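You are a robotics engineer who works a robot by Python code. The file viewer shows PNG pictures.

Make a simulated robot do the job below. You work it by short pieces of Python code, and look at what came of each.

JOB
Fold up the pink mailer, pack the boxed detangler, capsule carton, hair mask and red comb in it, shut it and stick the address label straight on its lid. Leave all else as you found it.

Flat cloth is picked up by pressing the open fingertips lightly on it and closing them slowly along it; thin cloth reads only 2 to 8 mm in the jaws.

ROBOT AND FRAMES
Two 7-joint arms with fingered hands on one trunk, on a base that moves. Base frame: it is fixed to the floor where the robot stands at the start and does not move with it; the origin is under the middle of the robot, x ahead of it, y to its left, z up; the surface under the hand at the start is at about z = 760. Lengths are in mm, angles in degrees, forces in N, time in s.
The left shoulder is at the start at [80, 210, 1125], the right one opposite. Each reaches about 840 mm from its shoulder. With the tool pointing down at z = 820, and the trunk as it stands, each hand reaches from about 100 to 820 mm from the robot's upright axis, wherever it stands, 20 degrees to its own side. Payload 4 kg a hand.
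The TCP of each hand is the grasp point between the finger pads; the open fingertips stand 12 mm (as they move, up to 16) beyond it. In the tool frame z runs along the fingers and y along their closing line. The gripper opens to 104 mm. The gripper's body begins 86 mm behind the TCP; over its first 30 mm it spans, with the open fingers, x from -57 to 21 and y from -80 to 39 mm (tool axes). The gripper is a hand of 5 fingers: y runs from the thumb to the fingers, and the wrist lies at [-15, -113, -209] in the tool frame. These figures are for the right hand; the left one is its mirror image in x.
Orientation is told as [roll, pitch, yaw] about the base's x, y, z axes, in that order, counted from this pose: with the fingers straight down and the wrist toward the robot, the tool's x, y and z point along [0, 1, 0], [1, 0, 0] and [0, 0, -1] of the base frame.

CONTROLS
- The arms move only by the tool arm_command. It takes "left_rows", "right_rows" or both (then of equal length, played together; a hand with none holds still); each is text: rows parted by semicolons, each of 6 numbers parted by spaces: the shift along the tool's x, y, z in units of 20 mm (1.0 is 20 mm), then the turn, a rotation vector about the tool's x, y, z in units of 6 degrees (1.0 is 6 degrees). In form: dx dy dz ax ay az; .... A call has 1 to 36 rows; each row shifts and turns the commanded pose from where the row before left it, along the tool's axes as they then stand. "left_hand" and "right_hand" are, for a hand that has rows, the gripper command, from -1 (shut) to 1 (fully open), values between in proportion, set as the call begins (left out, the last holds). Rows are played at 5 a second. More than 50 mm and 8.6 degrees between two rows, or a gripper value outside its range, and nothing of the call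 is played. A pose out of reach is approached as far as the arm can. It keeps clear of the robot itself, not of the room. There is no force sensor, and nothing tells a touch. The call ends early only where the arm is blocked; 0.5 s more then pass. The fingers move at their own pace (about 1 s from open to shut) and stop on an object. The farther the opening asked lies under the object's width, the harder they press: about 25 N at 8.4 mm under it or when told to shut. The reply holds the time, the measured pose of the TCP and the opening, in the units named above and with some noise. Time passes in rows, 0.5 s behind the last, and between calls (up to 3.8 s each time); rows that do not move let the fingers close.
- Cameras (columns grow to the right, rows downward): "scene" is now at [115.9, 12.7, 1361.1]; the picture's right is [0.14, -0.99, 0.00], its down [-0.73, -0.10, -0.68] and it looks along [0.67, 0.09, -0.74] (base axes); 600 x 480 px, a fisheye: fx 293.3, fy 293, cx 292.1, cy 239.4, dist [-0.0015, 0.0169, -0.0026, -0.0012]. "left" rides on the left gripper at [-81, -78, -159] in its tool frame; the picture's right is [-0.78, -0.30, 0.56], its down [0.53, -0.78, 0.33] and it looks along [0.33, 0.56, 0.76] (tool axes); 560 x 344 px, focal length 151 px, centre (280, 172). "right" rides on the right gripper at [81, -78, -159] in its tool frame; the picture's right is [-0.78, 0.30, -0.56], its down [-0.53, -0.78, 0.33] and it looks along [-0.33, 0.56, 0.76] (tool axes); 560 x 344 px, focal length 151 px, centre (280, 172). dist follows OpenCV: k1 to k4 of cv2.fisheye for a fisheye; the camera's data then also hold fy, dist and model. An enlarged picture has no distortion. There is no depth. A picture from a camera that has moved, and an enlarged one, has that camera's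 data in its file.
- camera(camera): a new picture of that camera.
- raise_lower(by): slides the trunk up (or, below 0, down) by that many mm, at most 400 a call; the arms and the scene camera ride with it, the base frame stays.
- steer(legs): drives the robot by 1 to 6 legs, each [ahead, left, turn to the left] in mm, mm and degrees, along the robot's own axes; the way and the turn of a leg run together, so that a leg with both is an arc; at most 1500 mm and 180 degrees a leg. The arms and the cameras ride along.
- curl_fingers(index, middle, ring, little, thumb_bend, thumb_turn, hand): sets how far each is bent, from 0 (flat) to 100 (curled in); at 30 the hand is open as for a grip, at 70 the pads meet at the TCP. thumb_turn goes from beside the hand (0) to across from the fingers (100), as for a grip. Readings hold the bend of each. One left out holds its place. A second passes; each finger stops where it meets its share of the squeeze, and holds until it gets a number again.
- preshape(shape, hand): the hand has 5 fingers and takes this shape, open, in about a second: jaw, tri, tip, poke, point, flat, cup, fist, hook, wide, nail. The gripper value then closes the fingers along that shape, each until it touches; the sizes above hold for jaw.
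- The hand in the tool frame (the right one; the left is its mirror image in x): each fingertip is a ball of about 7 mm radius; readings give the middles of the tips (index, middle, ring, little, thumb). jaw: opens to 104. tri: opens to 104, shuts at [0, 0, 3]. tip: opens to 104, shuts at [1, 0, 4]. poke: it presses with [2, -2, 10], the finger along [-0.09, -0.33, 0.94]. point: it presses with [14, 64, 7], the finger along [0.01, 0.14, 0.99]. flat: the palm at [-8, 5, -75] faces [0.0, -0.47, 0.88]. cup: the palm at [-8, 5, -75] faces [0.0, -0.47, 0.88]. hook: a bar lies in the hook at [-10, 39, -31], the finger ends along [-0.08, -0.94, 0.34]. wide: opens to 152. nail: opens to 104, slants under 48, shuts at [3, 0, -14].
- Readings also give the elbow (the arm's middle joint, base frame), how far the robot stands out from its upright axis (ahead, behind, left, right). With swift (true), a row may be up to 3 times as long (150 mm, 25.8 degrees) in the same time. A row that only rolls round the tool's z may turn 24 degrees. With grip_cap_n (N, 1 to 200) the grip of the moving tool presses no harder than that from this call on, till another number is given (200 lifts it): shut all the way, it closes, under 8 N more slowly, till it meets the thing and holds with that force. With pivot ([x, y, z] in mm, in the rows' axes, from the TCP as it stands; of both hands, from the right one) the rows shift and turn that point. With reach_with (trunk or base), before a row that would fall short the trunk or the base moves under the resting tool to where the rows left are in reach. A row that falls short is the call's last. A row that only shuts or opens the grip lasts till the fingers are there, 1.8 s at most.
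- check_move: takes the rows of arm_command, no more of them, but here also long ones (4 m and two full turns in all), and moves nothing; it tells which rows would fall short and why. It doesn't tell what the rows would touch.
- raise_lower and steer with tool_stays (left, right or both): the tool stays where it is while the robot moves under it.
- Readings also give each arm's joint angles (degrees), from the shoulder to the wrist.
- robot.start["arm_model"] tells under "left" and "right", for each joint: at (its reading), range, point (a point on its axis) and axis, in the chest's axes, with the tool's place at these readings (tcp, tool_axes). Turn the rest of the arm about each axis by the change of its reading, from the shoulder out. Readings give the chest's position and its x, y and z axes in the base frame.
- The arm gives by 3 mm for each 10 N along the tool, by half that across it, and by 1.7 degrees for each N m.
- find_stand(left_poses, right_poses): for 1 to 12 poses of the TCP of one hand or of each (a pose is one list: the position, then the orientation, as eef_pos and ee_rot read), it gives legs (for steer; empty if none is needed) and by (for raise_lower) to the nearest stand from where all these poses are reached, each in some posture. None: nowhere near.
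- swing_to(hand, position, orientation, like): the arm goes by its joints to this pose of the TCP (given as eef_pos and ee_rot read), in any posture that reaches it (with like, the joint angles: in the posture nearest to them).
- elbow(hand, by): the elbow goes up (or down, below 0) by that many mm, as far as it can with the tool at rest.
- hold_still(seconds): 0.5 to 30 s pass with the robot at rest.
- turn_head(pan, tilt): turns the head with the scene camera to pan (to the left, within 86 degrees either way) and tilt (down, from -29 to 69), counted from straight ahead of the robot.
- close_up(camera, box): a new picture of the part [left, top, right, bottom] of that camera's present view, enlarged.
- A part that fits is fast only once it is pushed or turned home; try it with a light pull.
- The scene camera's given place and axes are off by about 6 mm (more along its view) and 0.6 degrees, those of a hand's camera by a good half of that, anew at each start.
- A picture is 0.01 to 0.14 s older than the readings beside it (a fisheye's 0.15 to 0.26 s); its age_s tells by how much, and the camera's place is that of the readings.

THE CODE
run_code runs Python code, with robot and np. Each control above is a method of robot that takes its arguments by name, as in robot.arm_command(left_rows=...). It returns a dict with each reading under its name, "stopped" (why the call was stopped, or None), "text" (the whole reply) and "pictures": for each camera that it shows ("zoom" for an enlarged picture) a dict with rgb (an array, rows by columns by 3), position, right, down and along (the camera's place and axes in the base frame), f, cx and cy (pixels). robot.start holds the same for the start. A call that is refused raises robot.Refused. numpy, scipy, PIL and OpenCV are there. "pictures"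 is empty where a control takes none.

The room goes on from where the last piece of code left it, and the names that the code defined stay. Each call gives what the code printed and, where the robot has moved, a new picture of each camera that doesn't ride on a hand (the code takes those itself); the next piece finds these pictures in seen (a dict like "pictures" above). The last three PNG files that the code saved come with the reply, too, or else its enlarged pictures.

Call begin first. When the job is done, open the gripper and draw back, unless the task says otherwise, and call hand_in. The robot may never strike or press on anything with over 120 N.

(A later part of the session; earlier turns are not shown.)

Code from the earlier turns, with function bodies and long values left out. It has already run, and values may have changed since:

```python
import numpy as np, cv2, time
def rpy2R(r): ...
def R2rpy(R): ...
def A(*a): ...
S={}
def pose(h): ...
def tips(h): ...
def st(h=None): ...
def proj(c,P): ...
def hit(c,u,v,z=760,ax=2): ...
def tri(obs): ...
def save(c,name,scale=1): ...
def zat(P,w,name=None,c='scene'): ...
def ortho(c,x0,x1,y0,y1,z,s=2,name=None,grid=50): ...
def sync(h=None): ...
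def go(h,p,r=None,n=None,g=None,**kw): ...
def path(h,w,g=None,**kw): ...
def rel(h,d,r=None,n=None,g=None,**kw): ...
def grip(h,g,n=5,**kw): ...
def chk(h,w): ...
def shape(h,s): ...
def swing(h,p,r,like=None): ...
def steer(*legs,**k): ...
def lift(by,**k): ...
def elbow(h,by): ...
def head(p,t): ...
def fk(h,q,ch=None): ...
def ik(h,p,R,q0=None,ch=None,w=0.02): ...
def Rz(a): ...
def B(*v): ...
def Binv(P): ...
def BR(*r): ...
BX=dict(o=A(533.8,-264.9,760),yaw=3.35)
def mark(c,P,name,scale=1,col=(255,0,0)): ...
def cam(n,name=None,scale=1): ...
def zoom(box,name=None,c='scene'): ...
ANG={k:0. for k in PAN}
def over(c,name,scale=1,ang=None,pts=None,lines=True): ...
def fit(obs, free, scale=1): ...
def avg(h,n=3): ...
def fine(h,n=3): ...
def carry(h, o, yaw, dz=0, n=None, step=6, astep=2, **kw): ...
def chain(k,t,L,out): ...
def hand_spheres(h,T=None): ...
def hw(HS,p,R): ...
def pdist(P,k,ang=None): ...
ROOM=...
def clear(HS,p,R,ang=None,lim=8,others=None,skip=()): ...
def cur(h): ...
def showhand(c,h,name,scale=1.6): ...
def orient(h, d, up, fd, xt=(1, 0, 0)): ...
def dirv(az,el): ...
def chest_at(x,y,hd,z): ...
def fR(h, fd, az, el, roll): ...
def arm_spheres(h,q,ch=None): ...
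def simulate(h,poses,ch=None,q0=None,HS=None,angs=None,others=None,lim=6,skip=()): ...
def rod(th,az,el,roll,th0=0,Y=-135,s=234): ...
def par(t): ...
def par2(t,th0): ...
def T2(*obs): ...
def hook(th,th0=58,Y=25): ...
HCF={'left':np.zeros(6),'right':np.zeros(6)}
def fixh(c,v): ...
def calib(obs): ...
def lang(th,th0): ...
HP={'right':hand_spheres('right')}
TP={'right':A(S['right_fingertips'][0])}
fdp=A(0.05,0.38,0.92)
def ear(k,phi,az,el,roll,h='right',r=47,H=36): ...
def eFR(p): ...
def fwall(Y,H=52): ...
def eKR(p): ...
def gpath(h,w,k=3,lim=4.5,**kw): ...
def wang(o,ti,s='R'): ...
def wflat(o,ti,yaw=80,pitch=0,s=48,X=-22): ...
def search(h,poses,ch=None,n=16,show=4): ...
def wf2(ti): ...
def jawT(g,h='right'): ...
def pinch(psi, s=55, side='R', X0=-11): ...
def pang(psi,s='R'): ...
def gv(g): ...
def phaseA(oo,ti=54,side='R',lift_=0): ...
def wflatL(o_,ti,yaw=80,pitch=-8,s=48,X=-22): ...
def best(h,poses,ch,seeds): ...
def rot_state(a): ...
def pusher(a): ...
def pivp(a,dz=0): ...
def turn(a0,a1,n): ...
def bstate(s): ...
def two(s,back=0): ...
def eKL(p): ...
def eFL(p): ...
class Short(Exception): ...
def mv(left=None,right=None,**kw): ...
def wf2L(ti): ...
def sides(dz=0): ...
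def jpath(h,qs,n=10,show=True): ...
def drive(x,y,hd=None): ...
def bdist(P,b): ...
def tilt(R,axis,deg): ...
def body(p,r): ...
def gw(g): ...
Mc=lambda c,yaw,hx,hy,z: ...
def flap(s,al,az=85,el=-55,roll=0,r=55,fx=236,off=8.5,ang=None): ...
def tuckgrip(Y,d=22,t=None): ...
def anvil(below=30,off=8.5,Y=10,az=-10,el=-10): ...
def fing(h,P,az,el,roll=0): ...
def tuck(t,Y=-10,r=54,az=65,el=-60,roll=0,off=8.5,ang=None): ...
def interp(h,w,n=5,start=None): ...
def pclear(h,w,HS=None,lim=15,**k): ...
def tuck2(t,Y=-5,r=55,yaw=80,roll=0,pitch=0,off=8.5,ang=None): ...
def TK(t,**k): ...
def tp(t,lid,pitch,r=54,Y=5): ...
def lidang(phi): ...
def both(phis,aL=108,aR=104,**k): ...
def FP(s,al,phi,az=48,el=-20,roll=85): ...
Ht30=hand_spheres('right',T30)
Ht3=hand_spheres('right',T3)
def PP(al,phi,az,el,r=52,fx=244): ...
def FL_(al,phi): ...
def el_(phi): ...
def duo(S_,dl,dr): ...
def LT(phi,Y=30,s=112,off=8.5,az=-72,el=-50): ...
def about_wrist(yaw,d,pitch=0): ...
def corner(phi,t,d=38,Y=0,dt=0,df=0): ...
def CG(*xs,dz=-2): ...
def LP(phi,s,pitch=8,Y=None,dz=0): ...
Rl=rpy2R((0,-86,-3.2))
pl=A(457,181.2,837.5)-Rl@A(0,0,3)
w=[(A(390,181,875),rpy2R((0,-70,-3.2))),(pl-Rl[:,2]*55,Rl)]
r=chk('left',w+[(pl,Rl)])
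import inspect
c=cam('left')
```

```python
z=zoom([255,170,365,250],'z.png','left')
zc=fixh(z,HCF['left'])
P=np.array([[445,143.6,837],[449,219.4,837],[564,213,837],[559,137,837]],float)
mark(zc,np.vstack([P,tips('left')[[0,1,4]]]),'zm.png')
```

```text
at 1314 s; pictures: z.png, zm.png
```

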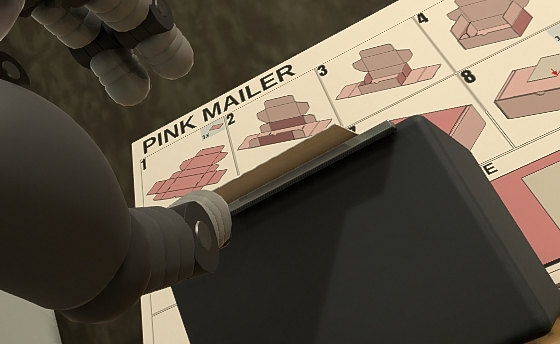

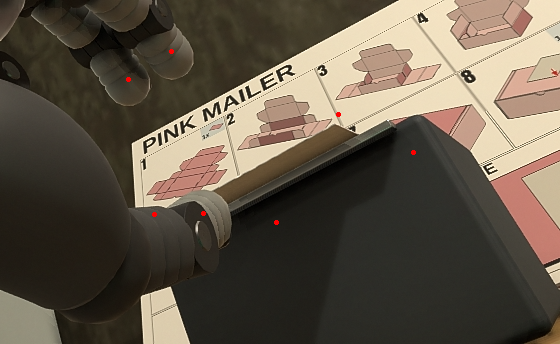

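```python
pl2=pl.copy(); pl2[2]-=1.5
sync('left') if 'h' in inspect.signature(sync).parameters else sync()
go('left',pl2-np.array([25,-1.4,0]),Rl,step=8)
fine('left')
st('left'); print(tips('left'))
z=zoom([255,170,365,250],'z.png','left')
z2=zat(np.array([460,181,837.]),120,'z2.png')
```

```text
left [428.1, 182.3, 833.2] [-0.1, -85.7, -3.2] err [-0.9 -0.5 -3. ] aerr [ 0.   0.3 -0.1] gap 34.3
left [429.4, 184.9, 836.9] [2.9, -86.1, -6.2] err [0.4 2.1 0.7] aerr [ 0.2 -0.1 -0.1] gap 34.3
left [429.4, 184.9, 836.9] [2.9, -86.1, -6.2] gap 34.3 q [90.3, -26.4, -40.9, 76.1, 122.8, -78.2, -143.1] elb [22.8, 36.8, 884.8]
t 1317.3 stopped None base [-44.8, -29.1, -0.2] chest [-45.2, -28.9, 1145.5]
[[434.62983305 176.00144998 860.73620468]
 [434.79805661 193.22150123 860.45066033]
 [375.53785651 213.36348951 834.24495498]
 [369.18271108 224.95420112 832.85659959]
 [431.08357833 184.78967338 811.62682465]]
at 1317 s; pictures: scene, z.png, z2.png
```

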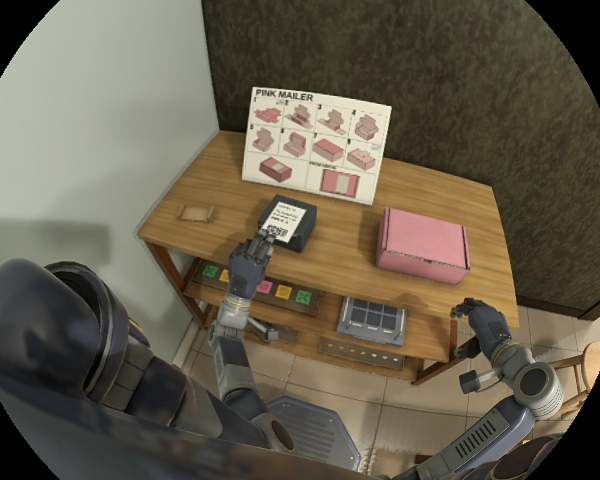

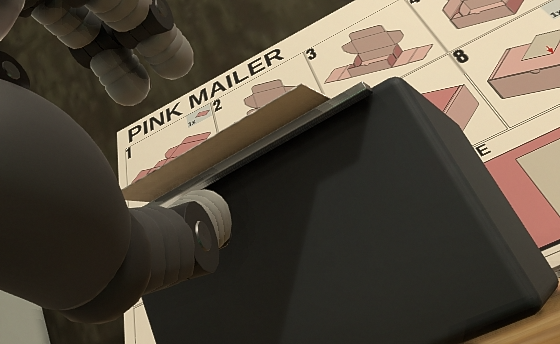

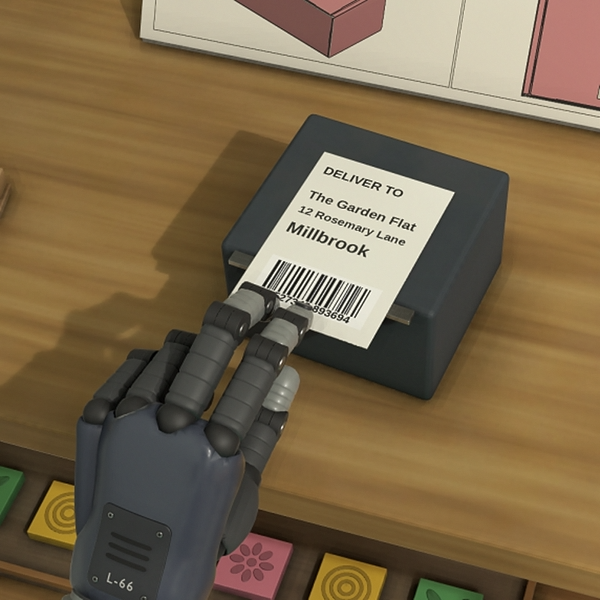

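```python
zc2=fixh(z,HCF['left'])
try:
    print(tri([(zc,333,125),(zc2,301,85),(z2,368,348)]))
    print(tri([(zc2,301,85),(z2,368,348)]))
    print(tri([(zc,333,125),(z2,368,348)]))
except Exception as e: print(e)
print(hit(z2,368,348,836),hit(z2,323,152,836),hit(z2,455,192,836))
print(tri([(zc2,371,90),(z2,409,326)]))
```

```text
(array([447.1, 146.1, 835.2]), array([0.8, 0.5, 1.2]))
(array([447. , 145.6, 835.3]), array([0.8, 0.8]))
(array([447.2, 145.9, 835. ]), array([1., 1.]))
[446.62892631 144.61177353 836.        ] [563.58770169 214.55127377 836.        ] [559.8746863  137.97989466 836.        ]
(array([470. , 131.7, 831. ]), array([0.1, 0.1]))
at 1317 s; pictures: none, as the robot has not moved
```

```python
pl3=np.array([456.0,181.3,835.3])
go('left',pl3,Rl,step=8)
print(tips('left'))
z=zoom([255,170,365,250],'z.png','left')
```

```text
left [456.4, 183.4, 836.9] [3.0, -86.1, -6.4] err [0.4 2.1 1.6] aerr [ 0.2 -0.1 -0.2] gap 34.3
[[461.61394524 174.48950253 860.73522204]
 [461.81229651 191.70926672 860.45171189]
 [402.58776695 211.95798386 834.24761771]
 [396.2529259  223.55995897 832.86054795]
 [458.08371458 183.2897101  811.62683357]]
at 1318 s; pictures: scene, z.png
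```

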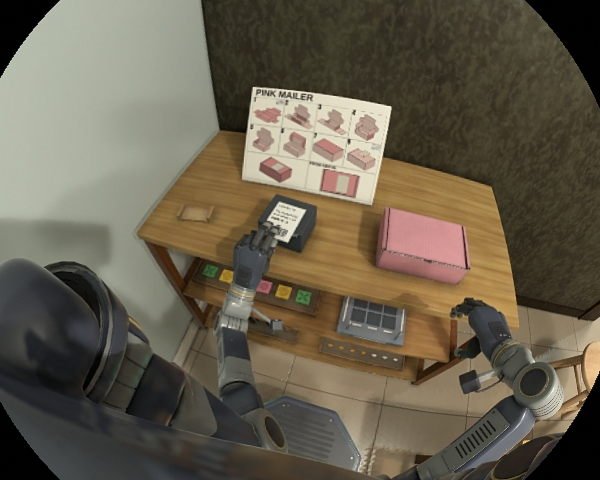

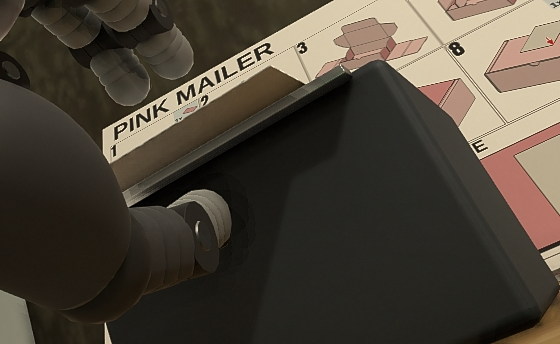

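```python
grip('left',gv(12),n=4,grip_cap_n=12)
st('left'); print(tips('left'))
z=zoom([255,170,365,250],'z.png','left')
grip('left',-1,n=6,grip_cap_n=12)
st('left'); print(tips('left'))
z=zoom([255,170,365,250],'z1.png','left')
z2=zat(np.array([480,181,837.]),120,'z2.png')
```

```text
left [456.2, 183.3, 836.9] [3.1, -86.1, -6.3] err [0.2 2.  1.6] aerr [ 0.2 -0.1 -0. ] gap 9.3
left [456.2, 183.3, 836.9] [3.1, -86.1, -6.3] gap 9.3 q [92.5, -22.6, -49.7, 73.1, 127.4, -73.1, -146.5] elb [22.9, 49.8, 875.4]
t 1320.4 stopped None base [-44.8, -29.1, -0.2] chest [-45.2, -28.9, 1145.3]
[[461.05488049 174.96658056 850.14025135]
 [461.91854561 190.74396659 849.89906141]
 [402.28855775 211.67050086 834.25026878]
 [395.91332156 223.25048193 832.86448309]
 [458.59465525 183.81793407 823.00981028]]
left [456.1, 183.3, 837.0] [2.8, -86.2, -6.0] err [0.1 2.  1.7] aerr [ 0.2 -0.2 -0. ] gap 0.0
left [456.1, 183.3, 837.0] [2.8, -86.2, -6.0] gap 0.0 q [92.5, -22.6, -49.8, 73.1, 127.5, -73.1, -146.5] elb [22.9, 49.8, 875.4]
t 1322.1 stopped None base [-44.8, -29.1, -0.2] chest [-45.3, -28.9, 1145.3]
[[459.75771647 174.76645505 841.81037637]
 [459.77615527 191.98949307 842.73049672]
 [394.75859262 211.68457895 834.1333961 ]
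 [388.60325026 222.64318645 835.01695831]
 [458.25389534 182.59382889 832.24268382]]
at 1322 s; pictures: scene, z.png, z1.png, z2.png
```

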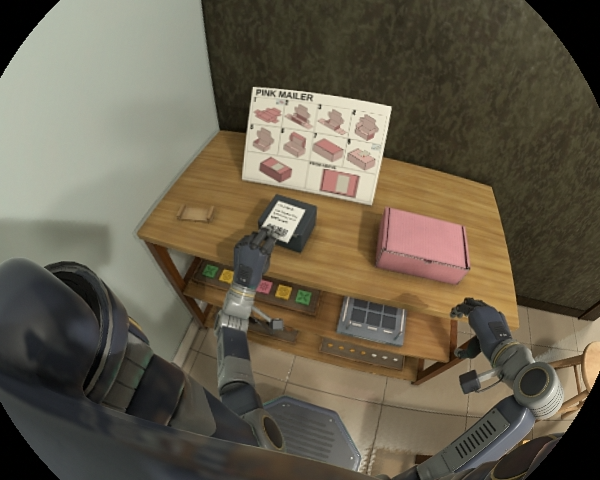

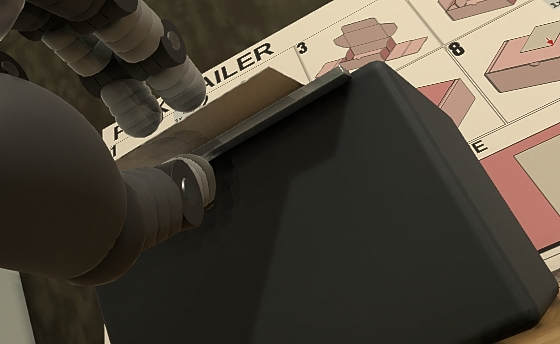

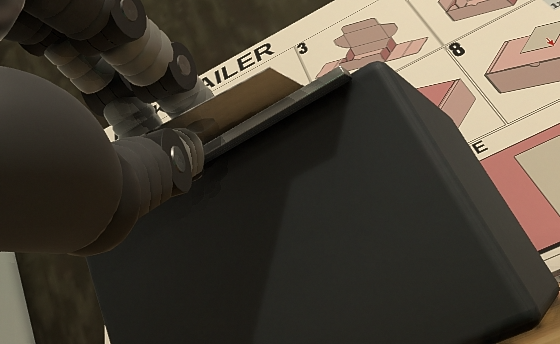

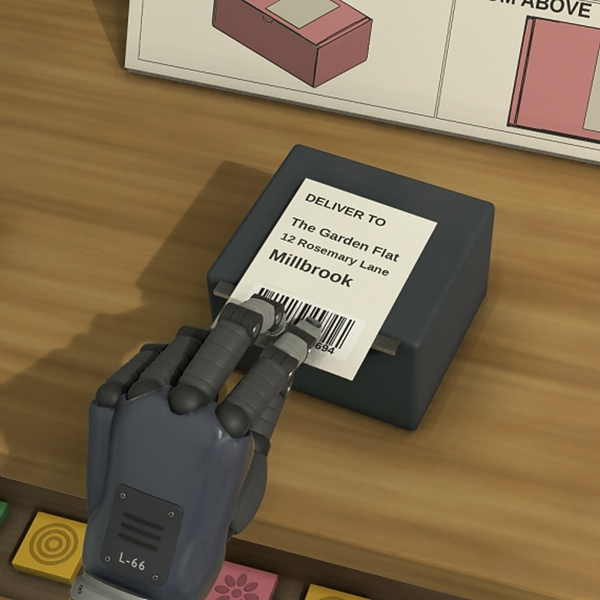

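```python
rel('left',[0.3,0,10],n=4)
print(tips('left')[[0,1,4]])
z=zoom([255,170,365,250],'z1.png','left')
z2=zat(np.array([480,181,837.]),120,'z2.png')
```

```text
left [455.9, 180.0, 846.6] [2.9, -86.0, -6.2] err [-0.4 -1.3  1.3] aerr [ 0.2 -0.  -0.1] gap 0.0
[[459.15291672 171.58196698 851.22225625]
 [459.61115123 188.68023156 852.32196965]
 [457.85535607 180.70830495 840.95598665]]
at 1323 s; pictures: scene, z1.png, z2.png
```

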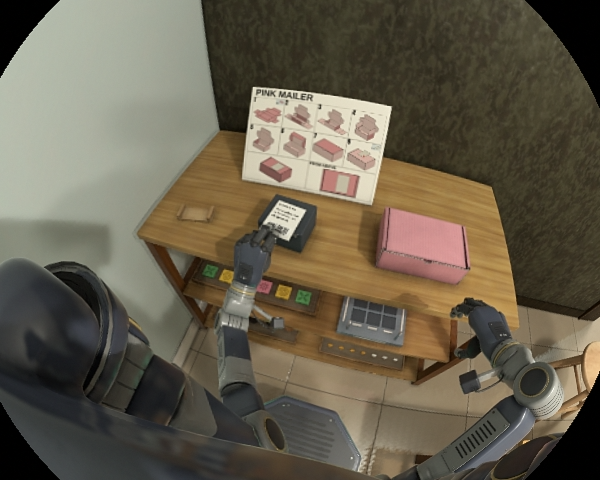

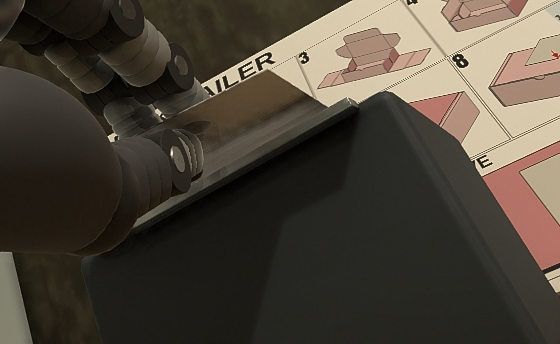

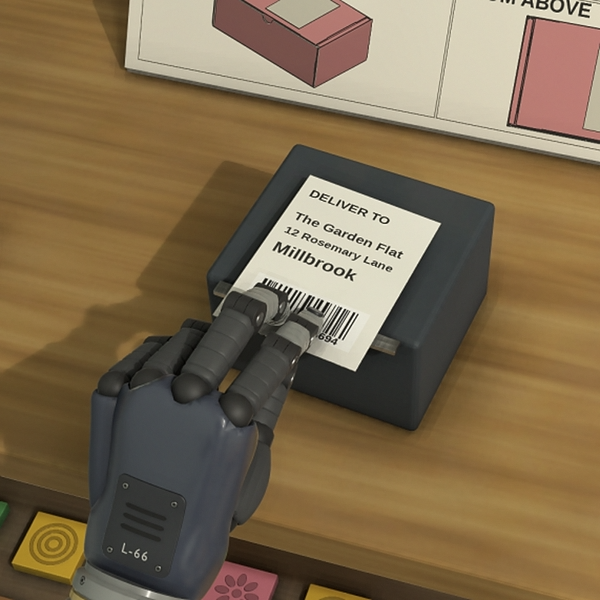

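```python
rel('left',[0,0,35],n=6)
print(tips('left')[[0,1,4]])
z=zoom([235,140,385,250],'z1.png','left')
z2=zat(np.array([490,181,870.]),120,'z2.png')
```

```text
left [457.4, 181.6, 880.8] [3.2, -85.9, -6.4] err [1.1 0.3 0.5] aerr [ 0.2  0.1 -0. ] gap 0.0
[[460.67531863 173.18503987 885.41202058]
 [461.10580502 190.28345689 886.52054067]
 [459.34455888 182.31483911 875.15308086]]
at 1325 s; pictures: scene, z1.png, z2.png
```

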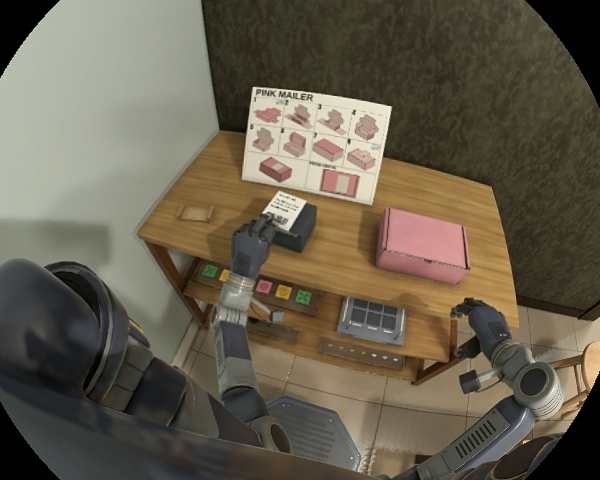

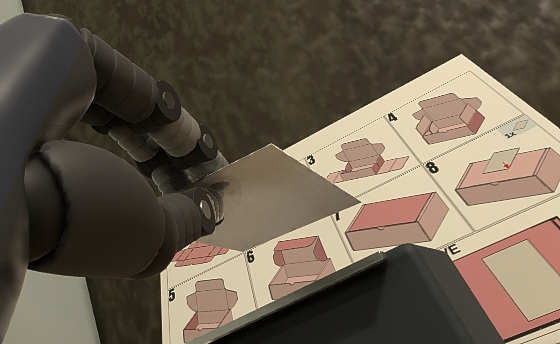

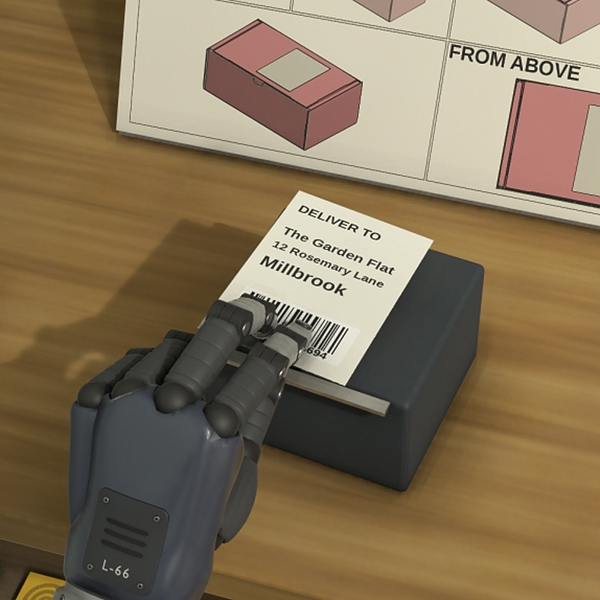

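```python
zc=fixh(z,HCF['left'])
NR=tri([(zc,271,144),(z2,345,387)]); FR=tri([(zc,361,201),(z2,433,239)])
print(NR,FR,np.linalg.norm(NR[0]-FR[0]))
for zz in [874,877,880,883]:
    FL=hit(z2,299,191,zz); print(zz,FL,np.linalg.norm(FL-FR[0]), (FL-FR[0])@(NR[0]-FR[0])/115/76)
z3=zat(np.array([800,150,830.]),110,'z3.png')
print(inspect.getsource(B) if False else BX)
```

```text
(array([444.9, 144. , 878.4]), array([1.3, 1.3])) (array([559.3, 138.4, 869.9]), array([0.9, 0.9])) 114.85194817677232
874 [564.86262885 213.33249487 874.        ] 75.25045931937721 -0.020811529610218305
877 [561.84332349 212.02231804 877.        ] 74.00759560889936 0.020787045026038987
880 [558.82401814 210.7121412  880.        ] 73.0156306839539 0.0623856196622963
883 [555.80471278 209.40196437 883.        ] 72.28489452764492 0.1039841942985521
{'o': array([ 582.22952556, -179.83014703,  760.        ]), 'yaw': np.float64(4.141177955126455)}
at 1325 s; pictures: z3.png
```

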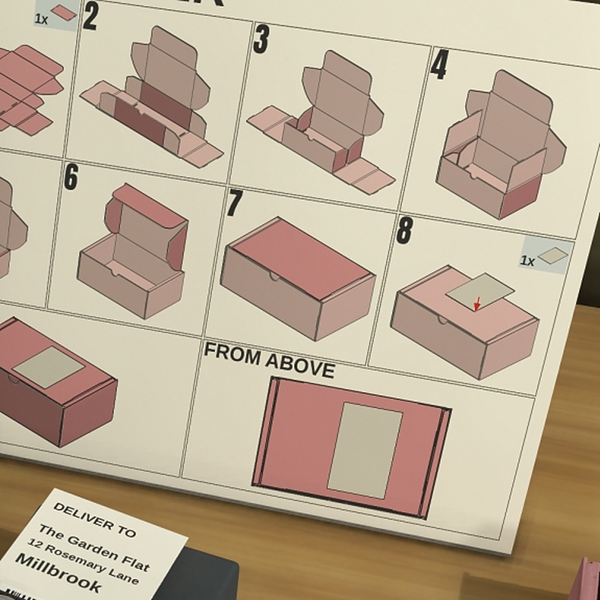

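```python
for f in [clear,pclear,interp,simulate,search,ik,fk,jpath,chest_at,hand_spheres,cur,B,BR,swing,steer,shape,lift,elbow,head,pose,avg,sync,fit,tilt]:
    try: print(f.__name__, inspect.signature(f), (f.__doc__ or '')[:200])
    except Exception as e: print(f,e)
print(type(ROOM), ROOM if len(str(ROOM))<2500 else str(ROOM)[:2500])
p,R=pose('left')
nr,fr=NR[0],FR[0]; fl=hit(z2,299,191,874.8)
ex=(fr-nr)/np.linalg.norm(fr-nr); ey=(fl-fr); ey-=ex*(ey@ex); ey/=np.linalg.norm(ey); ez=np.cross(ex,ey)
LR=np.c_[ex,ey,ez]; LC=(nr+fr)/2+ey*38
LRt=R.T@LR; LCt=R.T@(LC-p)
print(LRt.round(3),LCt.round(1))
print(np.array(Ht3).shape if not isinstance(Ht3,tuple) else [np.array(a).shape for a in Ht3])
print(robot.start['arm_model']['left'].keys() if isinstance(robot.start['arm_model']['left'],dict) else '')
print([j['range'] for j in robot.start['arm_model']['left']['joints']])
```

```text
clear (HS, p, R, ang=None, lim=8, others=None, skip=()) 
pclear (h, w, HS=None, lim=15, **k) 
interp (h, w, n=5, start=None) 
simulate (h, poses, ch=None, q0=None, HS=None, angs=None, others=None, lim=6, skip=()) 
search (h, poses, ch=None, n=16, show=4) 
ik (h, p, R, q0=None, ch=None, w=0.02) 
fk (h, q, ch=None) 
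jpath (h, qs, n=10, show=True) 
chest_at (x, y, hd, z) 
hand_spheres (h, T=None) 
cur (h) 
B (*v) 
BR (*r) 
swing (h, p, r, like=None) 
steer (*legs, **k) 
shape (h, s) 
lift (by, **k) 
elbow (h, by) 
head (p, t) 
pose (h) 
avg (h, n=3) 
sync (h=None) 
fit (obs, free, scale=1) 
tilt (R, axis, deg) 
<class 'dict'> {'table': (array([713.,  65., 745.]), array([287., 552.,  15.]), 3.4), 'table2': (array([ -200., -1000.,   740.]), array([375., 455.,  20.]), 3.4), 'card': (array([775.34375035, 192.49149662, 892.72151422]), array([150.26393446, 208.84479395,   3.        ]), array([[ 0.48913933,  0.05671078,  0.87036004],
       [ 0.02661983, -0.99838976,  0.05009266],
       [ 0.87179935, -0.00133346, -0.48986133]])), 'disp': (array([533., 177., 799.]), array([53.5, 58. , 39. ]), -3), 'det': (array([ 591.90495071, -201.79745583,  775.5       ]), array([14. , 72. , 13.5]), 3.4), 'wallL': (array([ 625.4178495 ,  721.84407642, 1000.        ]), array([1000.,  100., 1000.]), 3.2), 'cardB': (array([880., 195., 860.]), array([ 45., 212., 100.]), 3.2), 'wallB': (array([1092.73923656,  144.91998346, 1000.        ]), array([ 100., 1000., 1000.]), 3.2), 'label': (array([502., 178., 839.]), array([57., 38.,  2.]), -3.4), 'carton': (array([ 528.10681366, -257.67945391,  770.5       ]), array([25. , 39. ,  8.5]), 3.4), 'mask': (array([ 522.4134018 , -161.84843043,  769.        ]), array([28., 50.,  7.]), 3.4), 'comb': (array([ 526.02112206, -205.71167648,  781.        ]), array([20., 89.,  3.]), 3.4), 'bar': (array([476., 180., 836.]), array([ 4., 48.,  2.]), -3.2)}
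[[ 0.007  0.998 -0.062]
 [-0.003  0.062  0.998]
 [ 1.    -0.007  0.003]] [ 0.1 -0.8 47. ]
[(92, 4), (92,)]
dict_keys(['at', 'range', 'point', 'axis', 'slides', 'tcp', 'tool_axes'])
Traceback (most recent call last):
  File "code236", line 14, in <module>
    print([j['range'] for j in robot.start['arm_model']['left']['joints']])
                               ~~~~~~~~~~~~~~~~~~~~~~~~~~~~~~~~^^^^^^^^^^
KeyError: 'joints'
at 1325 s; pictures: none, as the robot has not moved
```

```python
print(robot.start['arm_model']['left']['range'])
print(ANG)
for k in ['label','det','carton','mask','comb']: ROOM.pop(k,None)
def labpose(th,Xf=57.5,Yc=-20,Zf=79.3,dyaw=0,roll=0):
    # label frame, far edge centre at B(Xf,Yc,Zf), pitched th deg (far end down)
    from scipy.spatial.transform import Rotation as Ro
    L=Rz(BX['yaw']+dyaw)@Ro.from_euler('y',th,degrees=True).as_matrix()@Ro.from_euler('x',roll,degrees=True).as_matrix()
    c=B(Xf,Yc,Zf)-L[:,0]*57.5
    R=L@LRt.T
    return c-R@LCt,R
def lowest(HS,p,R):
    sp=HS[0]; P=p+sp[:,:3]@R.T
    Q=np.array([Binv(x) for x in P])
    # distance to the closed box solid
    lo=np.array([-77,-116,0]);hi=np.array([75,116,79])
    d=np.linalg.norm(np.maximum(np.maximum(lo-Q,Q-hi),0),axis=1)-sp[:,3]
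    i=np.argsort(d)[:3]
    return [(str(HS[1][j]),round(d[j],1),Q[j].round(0).tolist()) for j in i]
for th in [6,8,10,12,15,20]:
    p,R=labpose(th)
    print(th,p.round(1),np.round(R2rpy(R),1),lowest(Ht3,p,R))
    print('   open',lowest(Ht30,p,R)[:1])
```

```text
[[-107.0, 107.0], [-66.0, 124.0], [-147.0, 147.0], [2.0, 147.0], [-164.0, 164.0], [-115.0, 115.0], [-172.0, 172.0]]
{'base': 0.0, 'F': np.float64(86.74273739293486), 'K': np.float64(92.21989810481477), 'lid': np.float64(89.36787428642002), 'T': 86, 'eFL': 90, 'eKL': 90, 'oL': 90, 'tL': 90, 'iL': 90, 'wL': 88, 'eFR': 90, 'eKR': 90, 'oR': 90, 'tR': 90, 'iR': 90, 'wR': 88}
6 [ 537.4 -202.8  850.9] [-31.5 -83.2  35.5] [('thumb1', np.float64(-9.7), [-74.0, -20.0, 73.0]), ('thumb1', np.float64(-9.5), [-62.0, -21.0, 75.0]), ('thumb2', np.float64(-8.5), [-62.0, -21.0, 75.0])]
   open [('thumb1', np.float64(-9.7), [-75.0, -21.0, 61.0])]
8 [ 537.9 -202.8  854.5] [-24.6 -81.4  28.6] [('thumb1', np.float64(-9.7), [-74.0, -20.0, 78.0]), ('thumb1', np.float64(-9.3), [-62.0, -21.0, 79.0]), ('thumb2', np.float64(-8.3), [-62.0, -21.0, 79.0])]
   open [('thumb1', np.float64(-9.7), [-76.0, -21.0, 66.0])]
10 [ 538.5 -202.8  858.1] [-20.  -79.5  24.1] [('thumb1', np.float64(-6.2), [-74.0, -20.0, 82.0]), ('thumb1', np.float64(-5.1), [-62.0, -21.0, 83.0]), ('thumb2', np.float64(-4.1), [-62.0, -21.0, 83.0])]
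   open [('thumb1', np.float64(-9.7), [-76.0, -21.0, 71.0])]
12 [ 539.2 -202.7  861.7] [-16.8 -77.6  20.9] [('thumb1', np.float64(-1.6), [-74.0, -20.0, 87.0]), ('thumb1', np.float64(-0.9), [-62.0, -21.0, 88.0]), ('thumb2', np.float64(0.1), [-62.0, -21.0, 88.0])]
   open [('thumb1', np.float64(-9.7), [-76.0, -21.0, 75.0])]
15 [ 540.5 -202.6  867. ] [-13.5 -74.7  17.7] [('thumb1', np.float64(5.3), [-73.0, -20.0, 94.0]), ('thumb1', np.float64(5.3), [-61.0, -21.0, 94.0]), ('thumb2', np.float64(6.3), [-61.0, -21.0, 94.0])]
   open [('thumb1', np.float64(-7.3), [-65.0, -21.0, 81.0])]
20 [ 543.3 -202.4  875.6] [-10.1 -69.9  14.5] [('thumb1', np.float64(15.6), [-60.0, -21.0, 104.0]), ('thumb1', np.float64(16.6), [-71.0, -20.0, 105.0]), ('thumb2', np.float64(16.6), [-60.0, -21.0, 104.0])]
   open [('thumb1', np.float64(3.3), [-64.0, -21.0, 92.0])]
at 1325 s; pictures: none, as the robot has not moved
```

```python
pP,RP=labpose(15)
qL=np.array(S['left_joints']) if 'left_joints' in S else None
print([k for k in S.keys()][:40])
```

```text
['stopped', 'text', 'time_s', 'left_eef_pos', 'left_ee_rot', 'left_finger_gap', 'left_shape', 'left_bend', 'left_fingertips', 'left_joint angles', 'left_elbow', 'right_eef_pos', 'right_ee_rot', 'right_finger_gap', 'right_shape', 'right_bend', 'right_fingertips', 'right_joint angles', 'right_elbow', 'trunk travel left (down, up)', 'robot x, y, heading', 'stands out', 'chest position', 'chest axes', 'head pan, tilt', 'arm_model', "right joints allow a turn about the tool's z of", 'right hand out of reach, approached as far as the arm can', "left joints allow a turn about the tool's z of", 'left hand out of reach, approached as far as the arm can']
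at 1325 s; pictures: none, as the robot has not moved
```

```python
qL=np.array(S['left_joint angles']); qR=np.array(S['right_joint angles'])
print(S['left_bend'],S['trunk travel left (down, up)'])
for bs in [(30,-270,0,1146),(0,-250,0,1146),(-20,-230,0,1146),(0,-250,0,1200)]:
    ch=chest_at(*bs)
    print(bs)
    try:
        o=simulate('left',[(pP+[0,0,50],RP),(pP,RP),(pP+[-60,0,0],RP)],ch=ch,q0=qL,HS=Ht3)
        print(o)
    except Exception as e: print('err',e)
```

```text
[70.0, 70.0, 100.0, 100.0, 70.0, 100.0] [-521.0, 319.0]
(30, -270, 0, 1146)
0 e0 mg10 [82, -56, -52, 94, 117, -52, -162] elb [  58. -313.  989.] wr [ 309. -210.  860.] [] []
1 e0 mg7 [85, -52, -49, 84, 120, -58, -165] elb [  73. -303.  971.] wr [ 309. -210.  810.] ['F-thumb1 5'] []
2 e0 mg8 [75, -56, -39, 90, 122, -64, -164] elb [  30. -307.  992.] wr [ 249. -210.  810.] [] []
None
(0, -250, 0, 1146)
0 e0 mg6 [88, -57, -58, 88, 116, -51, -166] elb [  52. -296.  990.] wr [ 309. -210.  860.] [] []
1 e0 mg3 [91, -52, -55, 78, 119, -57, -169] elb [  67. -285.  972.] wr [ 309. -210.  810.] ['F-thumb1 5'] []
2 e0 mg4 [80, -55, -45, 85, 122, -62, -168] elb [  20. -290.  988.] wr [ 249. -210.  810.] [] []
None
(-20, -230, 0, 1146)
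0 e0 mg2 [92, -58, -61, 82, 116, -51, -170] elb [  50. -281.  995.] wr [ 309. -210.  860.] [] []
1 e0 mg2 [100, -58, -52, 72, 110, -63, -170] elb [  86. -281.  999.] wr [ 309. -210.  810.] ['F-thumb1 5'] []
2 e0 mg4 [89, -61, -44, 81, 112, -67, -168] elb [  40. -289. 1011.] wr [ 249. -210.  810.] [] []
None
(0, -250, 0, 1200)
0 e0 mg3 [92, -52, -55, 77, 120, -58, -169] elb [  69. -285. 1024.] wr [ 309. -210.  860.] [] []
1 e0 mg2 [100, -51, -49, 65, 113, -69, -170] elb [ 106. -280. 1020.] wr [ 309. -210.  810.] ['F-thumb1 5'] []
2 e0 mg4 [90, -53, -39, 73, 116, -73, -168] elb [  63. -290. 1032.] wr [ 249. -210.  810.] [] []
None
at 1325 s; pictures: none, as the robot has not moved
```

```python
for bs in [(30,-270,0,1146),(-45,-270,0,1146)]:
    ch=chest_at(*bs); print(bs)
    search('left',[(pP,RP),(pP+[0,0,50],RP),(pP+[-60,0,0],RP)],ch=ch,n=30,show=6)
print('here')
p,R=pose('left')
search('left',[(p,R)],n=30,show=6)
```

```text
(30, -270, 0, 1146)
  mg 52 [-44, -5, 7, 84, 53, 54, -52] elb [ 72. -29. 850.] [ 46.   6. 860.]
  mg 52 [-38, -5, 2, 84, 52, 54, -52] elb [ 70. -32. 850.] [ 40.   0. 860.]
  mg 52 [-27, -5, -9, 84, 50, 53, -51] elb [ 66. -36. 850.] [ 29. -11. 861.]
  mg 51 [-23, -6, -12, 84, 49, 53, -51] elb [ 65. -38. 850.] [ 25. -16. 861.]
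  mg 51 [-14, -6, -20, 84, 48, 52, -50] elb [ 62. -42. 850.] [ 17. -25. 862.]
  mg 51 [-13, -6, -21, 84, 48, 52, -50] elb [ 62. -43. 850.] [ 17. -26. 862.]
(-45, -270, 0, 1146)
  mg 63 [-32, 7, 5, 73, 45, 47, -45] elb [ 45. -70. 846.] [  4. -40. 848.]
  mg 63 [-25, 7, -4, 73, 47, 47, -46] elb [ 47. -66. 846.] [  2. -42. 848.]
  mg 63 [-35, 7, 8, 73, 44, 47, -45] elb [ 44. -72. 846.] [  4. -39. 848.]
  mg 63 [-17, 7, -13, 73, 49, 48, -47] elb [ 50. -61. 846.] [  1. -44. 848.]
  mg 63 [-37, 7, 10, 73, 44, 46, -45] elb [ 43. -73. 846.] [  5. -39. 848.]
  mg 63 [-39, 7, 12, 73, 43, 46, -44] elb [ 43. -74. 846.] [  5. -38. 848.]
here
  mg 54 [6, -12, 1, 84, -11, 52, 13] elb [-48. 171. 856.] [-48. 171. 856.]
  mg 54 [9, -12, -1, 84, -12, 52, 14] elb [-47. 168. 856.] [-47. 168. 856.]
  mg 54 [10, -12, -2, 84, -13, 52, 14] elb [-47. 167. 856.] [-47. 167. 856.]
  mg 54 [13, -12, -4, 84, -14, 52, 14] elb [-46. 164. 856.] [-46. 164. 856.]
  mg 54 [0, -12, 6, 84, -9, 52, 11] elb [-48. 178. 856.] [-48. 178. 856.]
  mg 54 [-4, -12, 8, 84, -8, 52, 10] elb [-49. 182. 856.] [-49. 182. 856.]
at 1325 s; pictures: none, as the robot has not moved
```

```python
lift(200)
st()
sync()
p,R=pose('left')
qL=np.array(S['left_joint angles'])
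o=ik('left',p+np.array([0,0,20]),R,q0=np.array([0,-12,6,84,-9,52,11.]))
print(o)
qn=o[0] if isinstance(o,tuple) else o
jpath('left',[qL,qn],n=12)
```

```text
left [457.7, 180.5, 1080.0] [2.7, -86.1, -5.8] gap 0.0 q [88.8, -25.8, -48.0, 83.6, 124.6, -67.3, -141.3] elb [15.1, 37.1, 1082.2]
right [327.5, -260.5, 1059.4] [0.1, -14.7, 16.9] gap 61.9 q [48.1, -11.6, -15.7, 133.6, 34.4, -85.4, -41.5] elb [-20.5, -183.5, 1055.0]
t 1327.6 stopped None base [-44.8, -29.0, -0.2] chest [-44.0, -30.4, 1346.1]
left [457.7, 180.5, 1080.0] [2.7, -86.1, -5.8] gap 0.0 q [88.8, -25.8, -48.0, 83.6, 124.6, -67.3, -141.3] elb [15.1, 37.1, 1082.2]
right [327.5, -260.5, 1059.4] [0.1, -14.7, 16.9] gap 61.9 q [48.1, -11.6, -15.7, 133.6, 34.4, -85.4, -41.5] elb [-20.5, -183.5, 1055.0]
t 1327.6 stopped None base [-44.8, -29.0, -0.2] chest [-44.0, -30.4, 1346.1]
(array([ -0.18020795, -12.54321532,   5.86929116,  87.70680775,
        -8.97722396,  48.60690516,  11.76451475]), np.float64(0.001275428909213236))
Traceback (most recent call last):
  File "code241", line 10, in <module>
    jpath('left',[qL,qn],n=12)
    ~~~~~^^^^^^^^^^^^^^^^^^^^^
  File "code112", line 3, in jpath
    q0=A(S[h+'_joint angles']);out=[];pm,Rm=pose(h);p0,Rf0,_=fk(h,q0);HS=hand_spheres(h)
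                                                                         ~~~~~~~~~~~~^^^
TypeError: 'numpy.float64' object is not iterable
at 1328 s; pictures: scene
```

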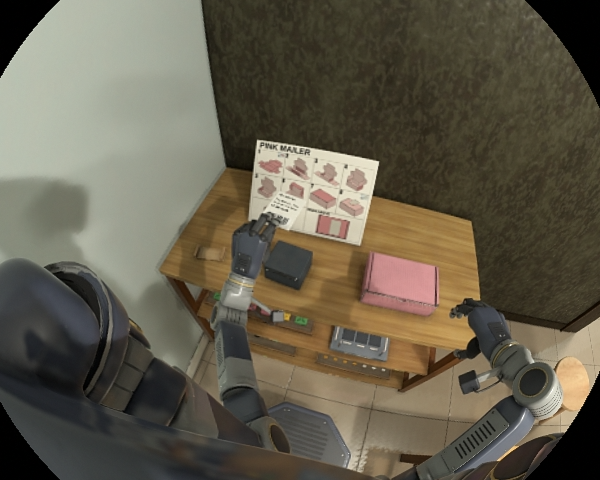

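```python
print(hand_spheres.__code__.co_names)
for t in np.linspace(0,1,13):
    q=qL+(qn-qL)*t
    pp,RR,ex_=fk('left',q)
    far=pp+RR@np.array([0,0,105.])
    print(round(t,2),pp.round(0),far.round(0),RR[:,1].round(2), np.array(ex_)[3].round(0) if hasattr(ex_,'__len__') else '')
```

```text
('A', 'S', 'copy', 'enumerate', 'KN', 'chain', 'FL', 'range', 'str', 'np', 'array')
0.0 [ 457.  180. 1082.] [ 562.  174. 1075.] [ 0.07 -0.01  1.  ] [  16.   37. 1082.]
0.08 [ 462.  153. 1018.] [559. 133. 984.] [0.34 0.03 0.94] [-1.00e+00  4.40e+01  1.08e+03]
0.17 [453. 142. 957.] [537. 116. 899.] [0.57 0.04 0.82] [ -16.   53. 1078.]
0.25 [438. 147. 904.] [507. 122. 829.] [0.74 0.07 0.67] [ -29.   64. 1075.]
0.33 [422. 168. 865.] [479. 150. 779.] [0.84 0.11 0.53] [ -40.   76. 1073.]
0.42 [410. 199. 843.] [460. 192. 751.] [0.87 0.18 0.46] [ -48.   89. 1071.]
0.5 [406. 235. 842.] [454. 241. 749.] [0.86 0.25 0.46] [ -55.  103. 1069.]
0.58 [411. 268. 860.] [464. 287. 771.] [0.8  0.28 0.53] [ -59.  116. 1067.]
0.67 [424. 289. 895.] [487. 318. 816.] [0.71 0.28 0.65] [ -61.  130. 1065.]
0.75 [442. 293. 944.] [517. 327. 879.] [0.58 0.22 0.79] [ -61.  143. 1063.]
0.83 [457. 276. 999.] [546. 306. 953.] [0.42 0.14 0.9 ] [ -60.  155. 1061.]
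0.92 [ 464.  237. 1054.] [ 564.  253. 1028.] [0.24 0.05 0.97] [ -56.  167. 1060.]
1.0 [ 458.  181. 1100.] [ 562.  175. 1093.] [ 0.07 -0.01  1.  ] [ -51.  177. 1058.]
at 1328 s; pictures: none, as the robot has not moved
```

```python
def prev(h,qs,n=6):
    for a,b in zip(qs[:-1],qs[1:]):
        for t in np.linspace(0,1,n+1)[1:]:
            q=np.array(a)+(np.array(b)-np.array(a))*t
            pp,RR,J_=fk(h,q); far=pp+RR@np.array([0,0,105.])
            print(round(t,2),pp.round(0),far.round(0),RR[:,1].round(2),np.array(J_)[3].round(0))
        print('--',np.round(b))
m1=qL+(qn-qL)*0.33; m1[3]+=28
m2=qL+(qn-qL)*0.67; m2[3]+=26
prev('left',[qL,m1,m2,qn],4)
```

```text
0.25 [ 461.  172. 1069.] [ 561.  158. 1042.] [ 0.25 -0.04  0.97] [-1.00e+00  4.40e+01  1.08e+03]
0.5 [ 460.  181. 1062.] [ 555.  168. 1019.] [ 0.41 -0.05  0.91] [ -16.   53. 1078.]
0.75 [ 456.  203. 1070.] [ 546.  197. 1016.] [ 0.51 -0.04  0.86] [ -28.   64. 1076.]
1.0 [ 450.  234. 1097.] [ 538.  240. 1040.] [ 0.54 -0.    0.84] [ -39.   76. 1073.]
-- [ 59. -21. -30. 113.  81. -29. -91.]
0.25 [ 447.  258. 1079.] [ 530.  273. 1016.] [0.59 0.09 0.8 ] [ -48.   89. 1071.]
0.5 [ 444.  284. 1081.] [ 525.  308. 1019.] [0.57 0.16 0.81] [ -55.  103. 1069.]
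0.75 [ 442.  303. 1102.] [ 525.  337. 1047.] [0.49 0.19 0.85] [ -59.  117. 1067.]
1.0 [ 441.  310. 1138.] [ 529.  350. 1097.] [0.35 0.18 0.92] [ -61.  131. 1065.]
-- [ 29. -17. -12. 112.  35.  10. -39.]
0.25 [ 449.  301. 1127.] [ 541.  340. 1094.] [0.28 0.15 0.95] [ -61.  144. 1063.]
0.5 [ 457.  276. 1121.] [ 554.  308. 1097.] [0.21 0.09 0.97] [ -60.  156. 1061.]
0.75 [ 461.  235. 1114.] [ 564.  252. 1100.] [0.13 0.04 0.99] [ -56.  167. 1060.]
1.0 [ 458.  181. 1100.] [ 562.  175. 1093.] [ 0.07 -0.01  1.  ] [ -51.  177. 1058.]
-- [ -0. -13.   6.  88.  -9.  49.  12.]
at 1328 s; pictures: none, as the robot has not moved
```

```python
for q in [m1,m2,qn]:
    pp,RR,_=fk('left',q)
    r=robot.swing_to(hand='left',position=[float(x) for x in pp],orientation=[float(x) for x in R2rpy(RR)],like=[float(x) for x in q])
    for k,v in r.items():
        if k!='pictures': S[k]=v
    st('left')
    if r['stopped']: break
sync()
z2=zat(pose('left')[0]+np.array([40,0,0]),120,'z2.png')
z=zoom([235,140,385,250],'z1.png','left')
```

```text
left [448.5, 232.9, 1096.5] [3.6, -56.9, 0.0] gap 0.0 q [61.2, -22.1, -31.7, 113.5, 79.0, -29.4, -90.2] elb [-38.5, 73.7, 1073.9]
t 1329.4 stopped None base [-44.8, -29.0, -0.2] chest [-44.4, -30.4, 1346.5]
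Traceback (most recent call last):
  File "code244", line 4, in <module>
    r=robot.swing_to(hand='left',position=[float(x) for x in pp],orientation=[float(x) for x in R2rpy(RR)],like=[float(x) for x in q])
Refused: it found no way there; nothing moved
at 1329 s; pictures: scene
```

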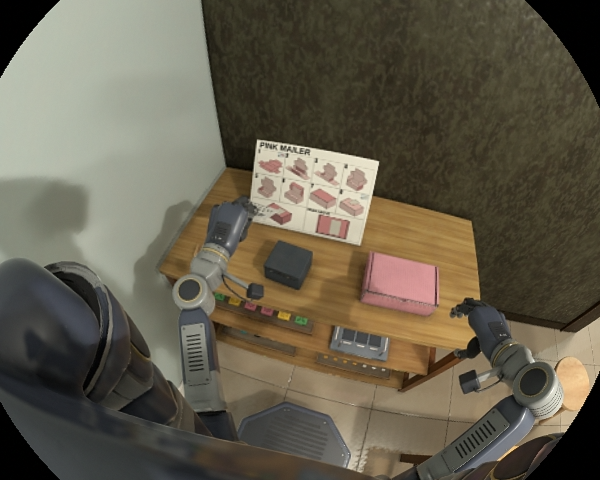

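```python
sync()
z2=zat(pose('left')[0]+np.array([40,0,0]),120,'z2.png')
z=zoom([235,140,385,250],'z1.png','left')
```

```text
at 1329 s; pictures: z2.png, z1.png
```

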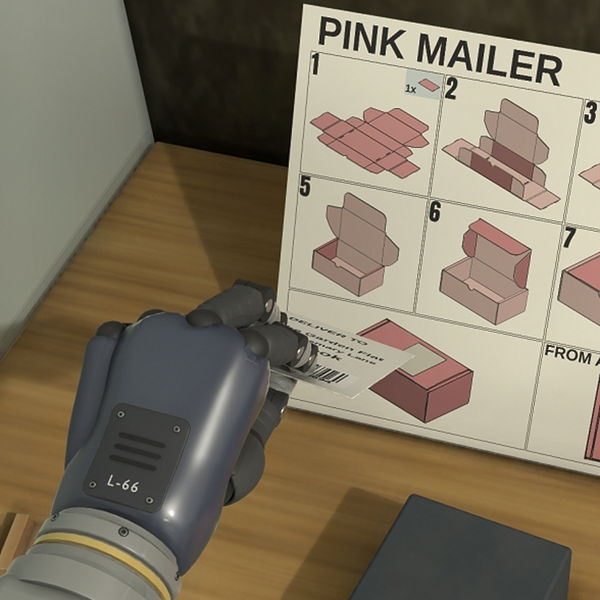

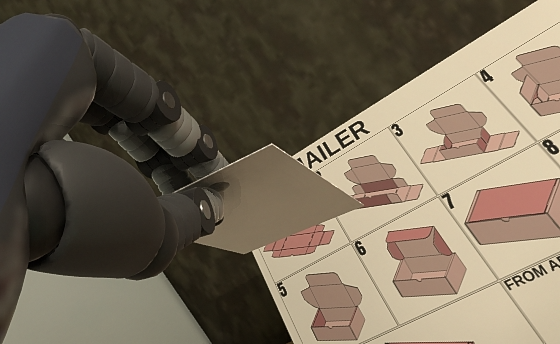

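```python
def swq(h,q):
    pp,RR,_=fk(h,q)
    try:
        r=robot.swing_to(hand=h,position=[float(x) for x in pp],orientation=[float(x) for x in R2rpy(RR)],like=[float(x) for x in q])
    except robot.Refused as e:
        print('refused',np.round(q),e); return False
    for k,v in r.items():
        if k!='pictures': S[k]=v
    st(h); return True
qc=np.array(S['left_joint angles'])
ma=qc+(m2-qc)*0.4; ma[3]+=3
mb=qc+(m2-qc)*0.8; mb[3]+=2
for q in [ma,mb,m2+(qn-m2)*0.4,qn]:
    if not swq('left',q): break
sync()
```

```text
left [441.1, 275.8, 1106.2] [2.8, -55.5, 12.1] gap 0.0 q [52.7, -21.0, -27.0, 116.7, 61.3, -15.1, -71.0] elb [-50.6, 87.6, 1074.8]
t 1330.5 stopped None base [-44.8, -29.0, -0.2] chest [-44.3, -30.4, 1346.3]
left [439.7, 306.6, 1127.5] [0.4, -62.0, 22.7] gap 0.0 q [36.6, -18.2, -16.7, 115.0, 36.5, 2.1, -42.0] elb [-58.9, 121.3, 1066.0]
t 1331.6 stopped None base [-44.8, -29.0, -0.2] chest [-44.3, -30.2, 1346.2]
left [452.7, 288.2, 1123.7] [-5.2, -74.7, 25.7] gap 0.0 q [15.1, -15.3, -3.1, 102.8, 19.0, 25.9, -19.9] elb [-63.8, 154.0, 1062.7]
t 1332.9 stopped None base [-44.8, -29.1, -0.2] chest [-44.3, -30.2, 1346.6]
left [456.4, 181.1, 1099.3] [0.7, -86.0, -3.8] gap 0.0 q [-0.5, -12.8, 5.8, 88.3, -8.5, 48.3, 11.3] elb [-52.1, 174.9, 1055.2]
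t 1334.2 stopped None base [-44.8, -29.1, -0.2] chest [-44.3, -30.2, 1346.0]
at 1334 s; pictures: scene
```

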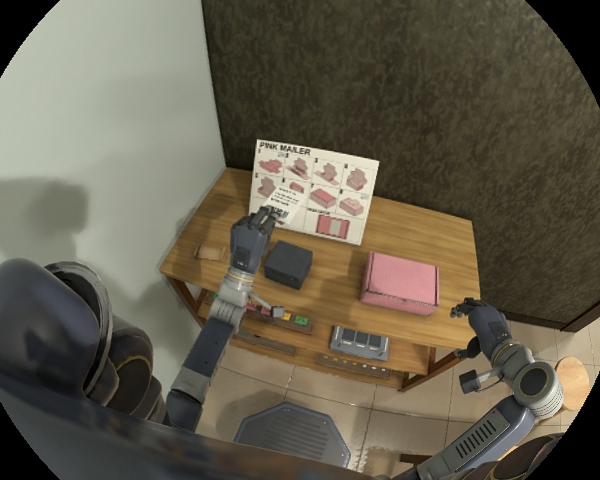

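```python
Pf=B(49,-20,89)
for a in [(0,-60,0),(0,60,0),(60,60,0)]:
    pf,Rf=fing('right',Pf,*a); print(a,pf.round(0),np.round(R2rpy(Rf)),(Rf@np.array([0.01,0.14,0.99])).round(2),(pf+Rf@np.array([-15,-113,-209])).round(0))
print(TP if len(str(TP))<400 else type(TP), type(HP))
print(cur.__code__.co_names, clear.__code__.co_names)
```

```text
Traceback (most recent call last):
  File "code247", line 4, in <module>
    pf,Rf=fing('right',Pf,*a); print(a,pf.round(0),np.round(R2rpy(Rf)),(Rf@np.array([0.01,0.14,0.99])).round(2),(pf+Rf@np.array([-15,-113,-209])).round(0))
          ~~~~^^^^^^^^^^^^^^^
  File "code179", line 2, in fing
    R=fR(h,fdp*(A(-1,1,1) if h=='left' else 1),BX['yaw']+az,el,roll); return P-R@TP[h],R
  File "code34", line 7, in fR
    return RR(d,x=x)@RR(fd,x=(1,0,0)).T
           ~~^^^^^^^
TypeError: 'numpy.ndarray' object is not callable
at 1334 s; pictures: none, as the robot has not moved
```

```python
import types
def names(co):
    s=set(co.co_names)
    for c_ in co.co_consts:
        if isinstance(c_,types.CodeType): s|=names(c_)
    return s
sus={'RR','FL','FR','NR','LR','LC','P','R','p','z','q','o','t','a','r','k','v','f','ch','th','bs','ma','mb','m1','m2','ex','ey','ez','far','pp','nr','fr','fl','zc','cl','cs','qn','qc','qL','qR','z2','z3','zz','c','Pf','pP','RP'}
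for n_,f_ in list(globals().items()):
    if isinstance(f_,types.FunctionType) and f_.__code__.co_filename.startswith('code'):
        u_=names(f_.__code__)&sus
        if u_: print(n_,u_)
import dis
dis.dis(fR)
print(HP.keys() if isinstance(HP,dict) else len(HP)); print(TP, fdp)
```

```text
orient {'RR'}
fR {'RR'}
about_wrist {'R'}
  2           RESUME                   0

  4           LOAD_GLOBAL              1 (dirv + NULL)
              LOAD_FAST_LOAD_FAST     35 (az, el)
              CALL                     2
              STORE_FAST               5 (d)
              LOAD_GLOBAL              2 (np)
              LOAD_ATTR                5 (cross + NULL|self)
              BUILD_LIST               0
              LOAD_CONST               1 ((0, 0, 1))
              LIST_EXTEND              1
              LOAD_FAST                5 (d)
              CALL                     2
              STORE_FAST_LOAD_FAST   102 (left, left)
              LOAD_GLOBAL              2 (np)
              LOAD_ATTR                6 (linalg)
              LOAD_ATTR                9 (norm + NULL|self)
              LOAD_FAST                6 (left)
              CALL                     1
              BINARY_OP               24 (/=)
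              STORE_FAST               6 (left)
              LOAD_GLOBAL              2 (np)
              LOAD_ATTR                5 (cross + NULL|self)
              LOAD_FAST_LOAD_FAST     86 (d, left)
              CALL                     2
              STORE_FAST               7 (up)

  5           LOAD_FAST                0 (h)
              LOAD_CONST               2 ('right')
              COMPARE_OP              88 (bool(==))
              POP_JUMP_IF_FALSE       88 (to L1)
              LOAD_FAST                6 (left)
              LOAD_GLOBAL              2 (np)
              LOAD_ATTR               11 (cos + NULL|self)
              LOAD_GLOBAL              2 (np)
              LOAD_ATTR               13 (radians + NULL|self)
              LOAD_FAST                4 (roll)
              CALL                     1
              CALL                     1
              BINARY_OP                5 (*)
              LOAD_FAST                7 (up)
              LOAD_GLOBAL              2 (np)
              LOAD_ATTR               15 (sin + NULL|self)
              LOAD_GLOBAL              2 (np)
              LOAD_ATTR               13 (radians + NULL|self)
              LOAD_FAST                4 (roll)
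              CALL                     1
              CALL                     1
              BINARY_OP                5 (*)
              BINARY_OP                0 (+)
              STORE_FAST               8 (x)
              JUMP_FORWARD            87 (to L2)

  6   L1:     LOAD_FAST                6 (left)
              LOAD_GLOBAL              2 (np)
              LOAD_ATTR               11 (cos + NULL|self)
              LOAD_GLOBAL              2 (np)
              LOAD_ATTR               13 (radians + NULL|self)
              LOAD_FAST                4 (roll)
              CALL                     1
              CALL                     1
              BINARY_OP                5 (*)
              LOAD_FAST                7 (up)
              LOAD_GLOBAL              2 (np)
              LOAD_ATTR               15 (sin + NULL|self)
              LOAD_GLOBAL              2 (np)
              LOAD_ATTR               13 (radians + NULL|self)
              LOAD_FAST                4 (roll)
              CALL                     1
              CALL                     1
              BINARY_OP                5 (*)
              BINARY_OP               10 (-)
              STORE_FAST               8 (x)

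  7   L2:     LOAD_GLOBAL             17 (RR + NULL)
              LOAD_FAST_LOAD_FAST     88 (d, x)
              LOAD_CONST               3 (('x',))
              CALL_KW                  2
              LOAD_GLOBAL             17 (RR + NULL)
              LOAD_FAST                1 (fd)
              LOAD_CONST               4 ((1, 0, 0))
              LOAD_CONST               3 (('x',))
              CALL_KW                  2
              LOAD_ATTR               18 (T)
              BINARY_OP                4 (@)
              RETURN_VALUE
dict_keys(['right', 'left'])
{'right': array([14.5, 63.2, -0.1]), 'left': array([-14.5,  63.2,  -0.1])} [0.05 0.38 0.92]
at 1334 s; pictures: none, as the robot has not moved
```

```python
print(hand_spheres.__code__.co_filename)
for n_,f_ in list(globals().items()):
    if isinstance(f_,types.FunctionType) and not f_.__code__.co_filename.startswith('code'):
        u_=names(f_.__code__)&sus
        if u_: print(n_,f_.__code__.co_filename,u_)
import os
print(os.listdir('.')[:80])
def RR(z,x=None,y=None):
    z=np.array(z,float); z/=np.linalg.norm(z)
    if x is not None:
        x=np.array(x,float); x=x-z*(x@z); x/=np.linalg.norm(x); y=np.cross(z,x)
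    else:
        y=np.array(y,float); y=y-z*(y@z); y/=np.linalg.norm(y); x=np.cross(y,z)
    return np.c_[x,y,z]
for a_ in [(0,-60,0),(0,60,0),(60,-60,0)]:
    pf,Rf=fing('right',Pf,*a_); print(a_,pf.round(0),np.round(R2rpy(Rf)),(Rf@fdp).round(2),(pf+Rf@np.array([-15,-113,-209])).round(0))
```

```text
<string>
hand_spheres <string> {'FL'}
['now.json', '.link', 'lib3.py', '.new', 'a.png', 'lib4.py', '.mark', 'c.png', 's.png', '.shown', 'z3.png', 'z1.png', 'l.png', 'z.png', 'lib.py', 'zm.png', 'lib2.py', 'printed.txt', 'lib5.py', 'pics', 'z2.png', 'b.png']
(0, -60, 0) [ 571. -214.  841.] [-3. -8.  3.] [ 0.5   0.04 -0.86] [ 432. -227. 1034.]
(0, 60, 0) [ 672. -207.  798.] [ 176.  -52. -174.] [0.5  0.04 0.86] [ 575. -217.  581.]
(60, -60, 0) [ 617. -259.  841.] [-3. -8. 63.] [ 0.22  0.45 -0.86] [ 559. -386. 1034.]
at 1334 s; pictures: none, as the robot has not moved
```

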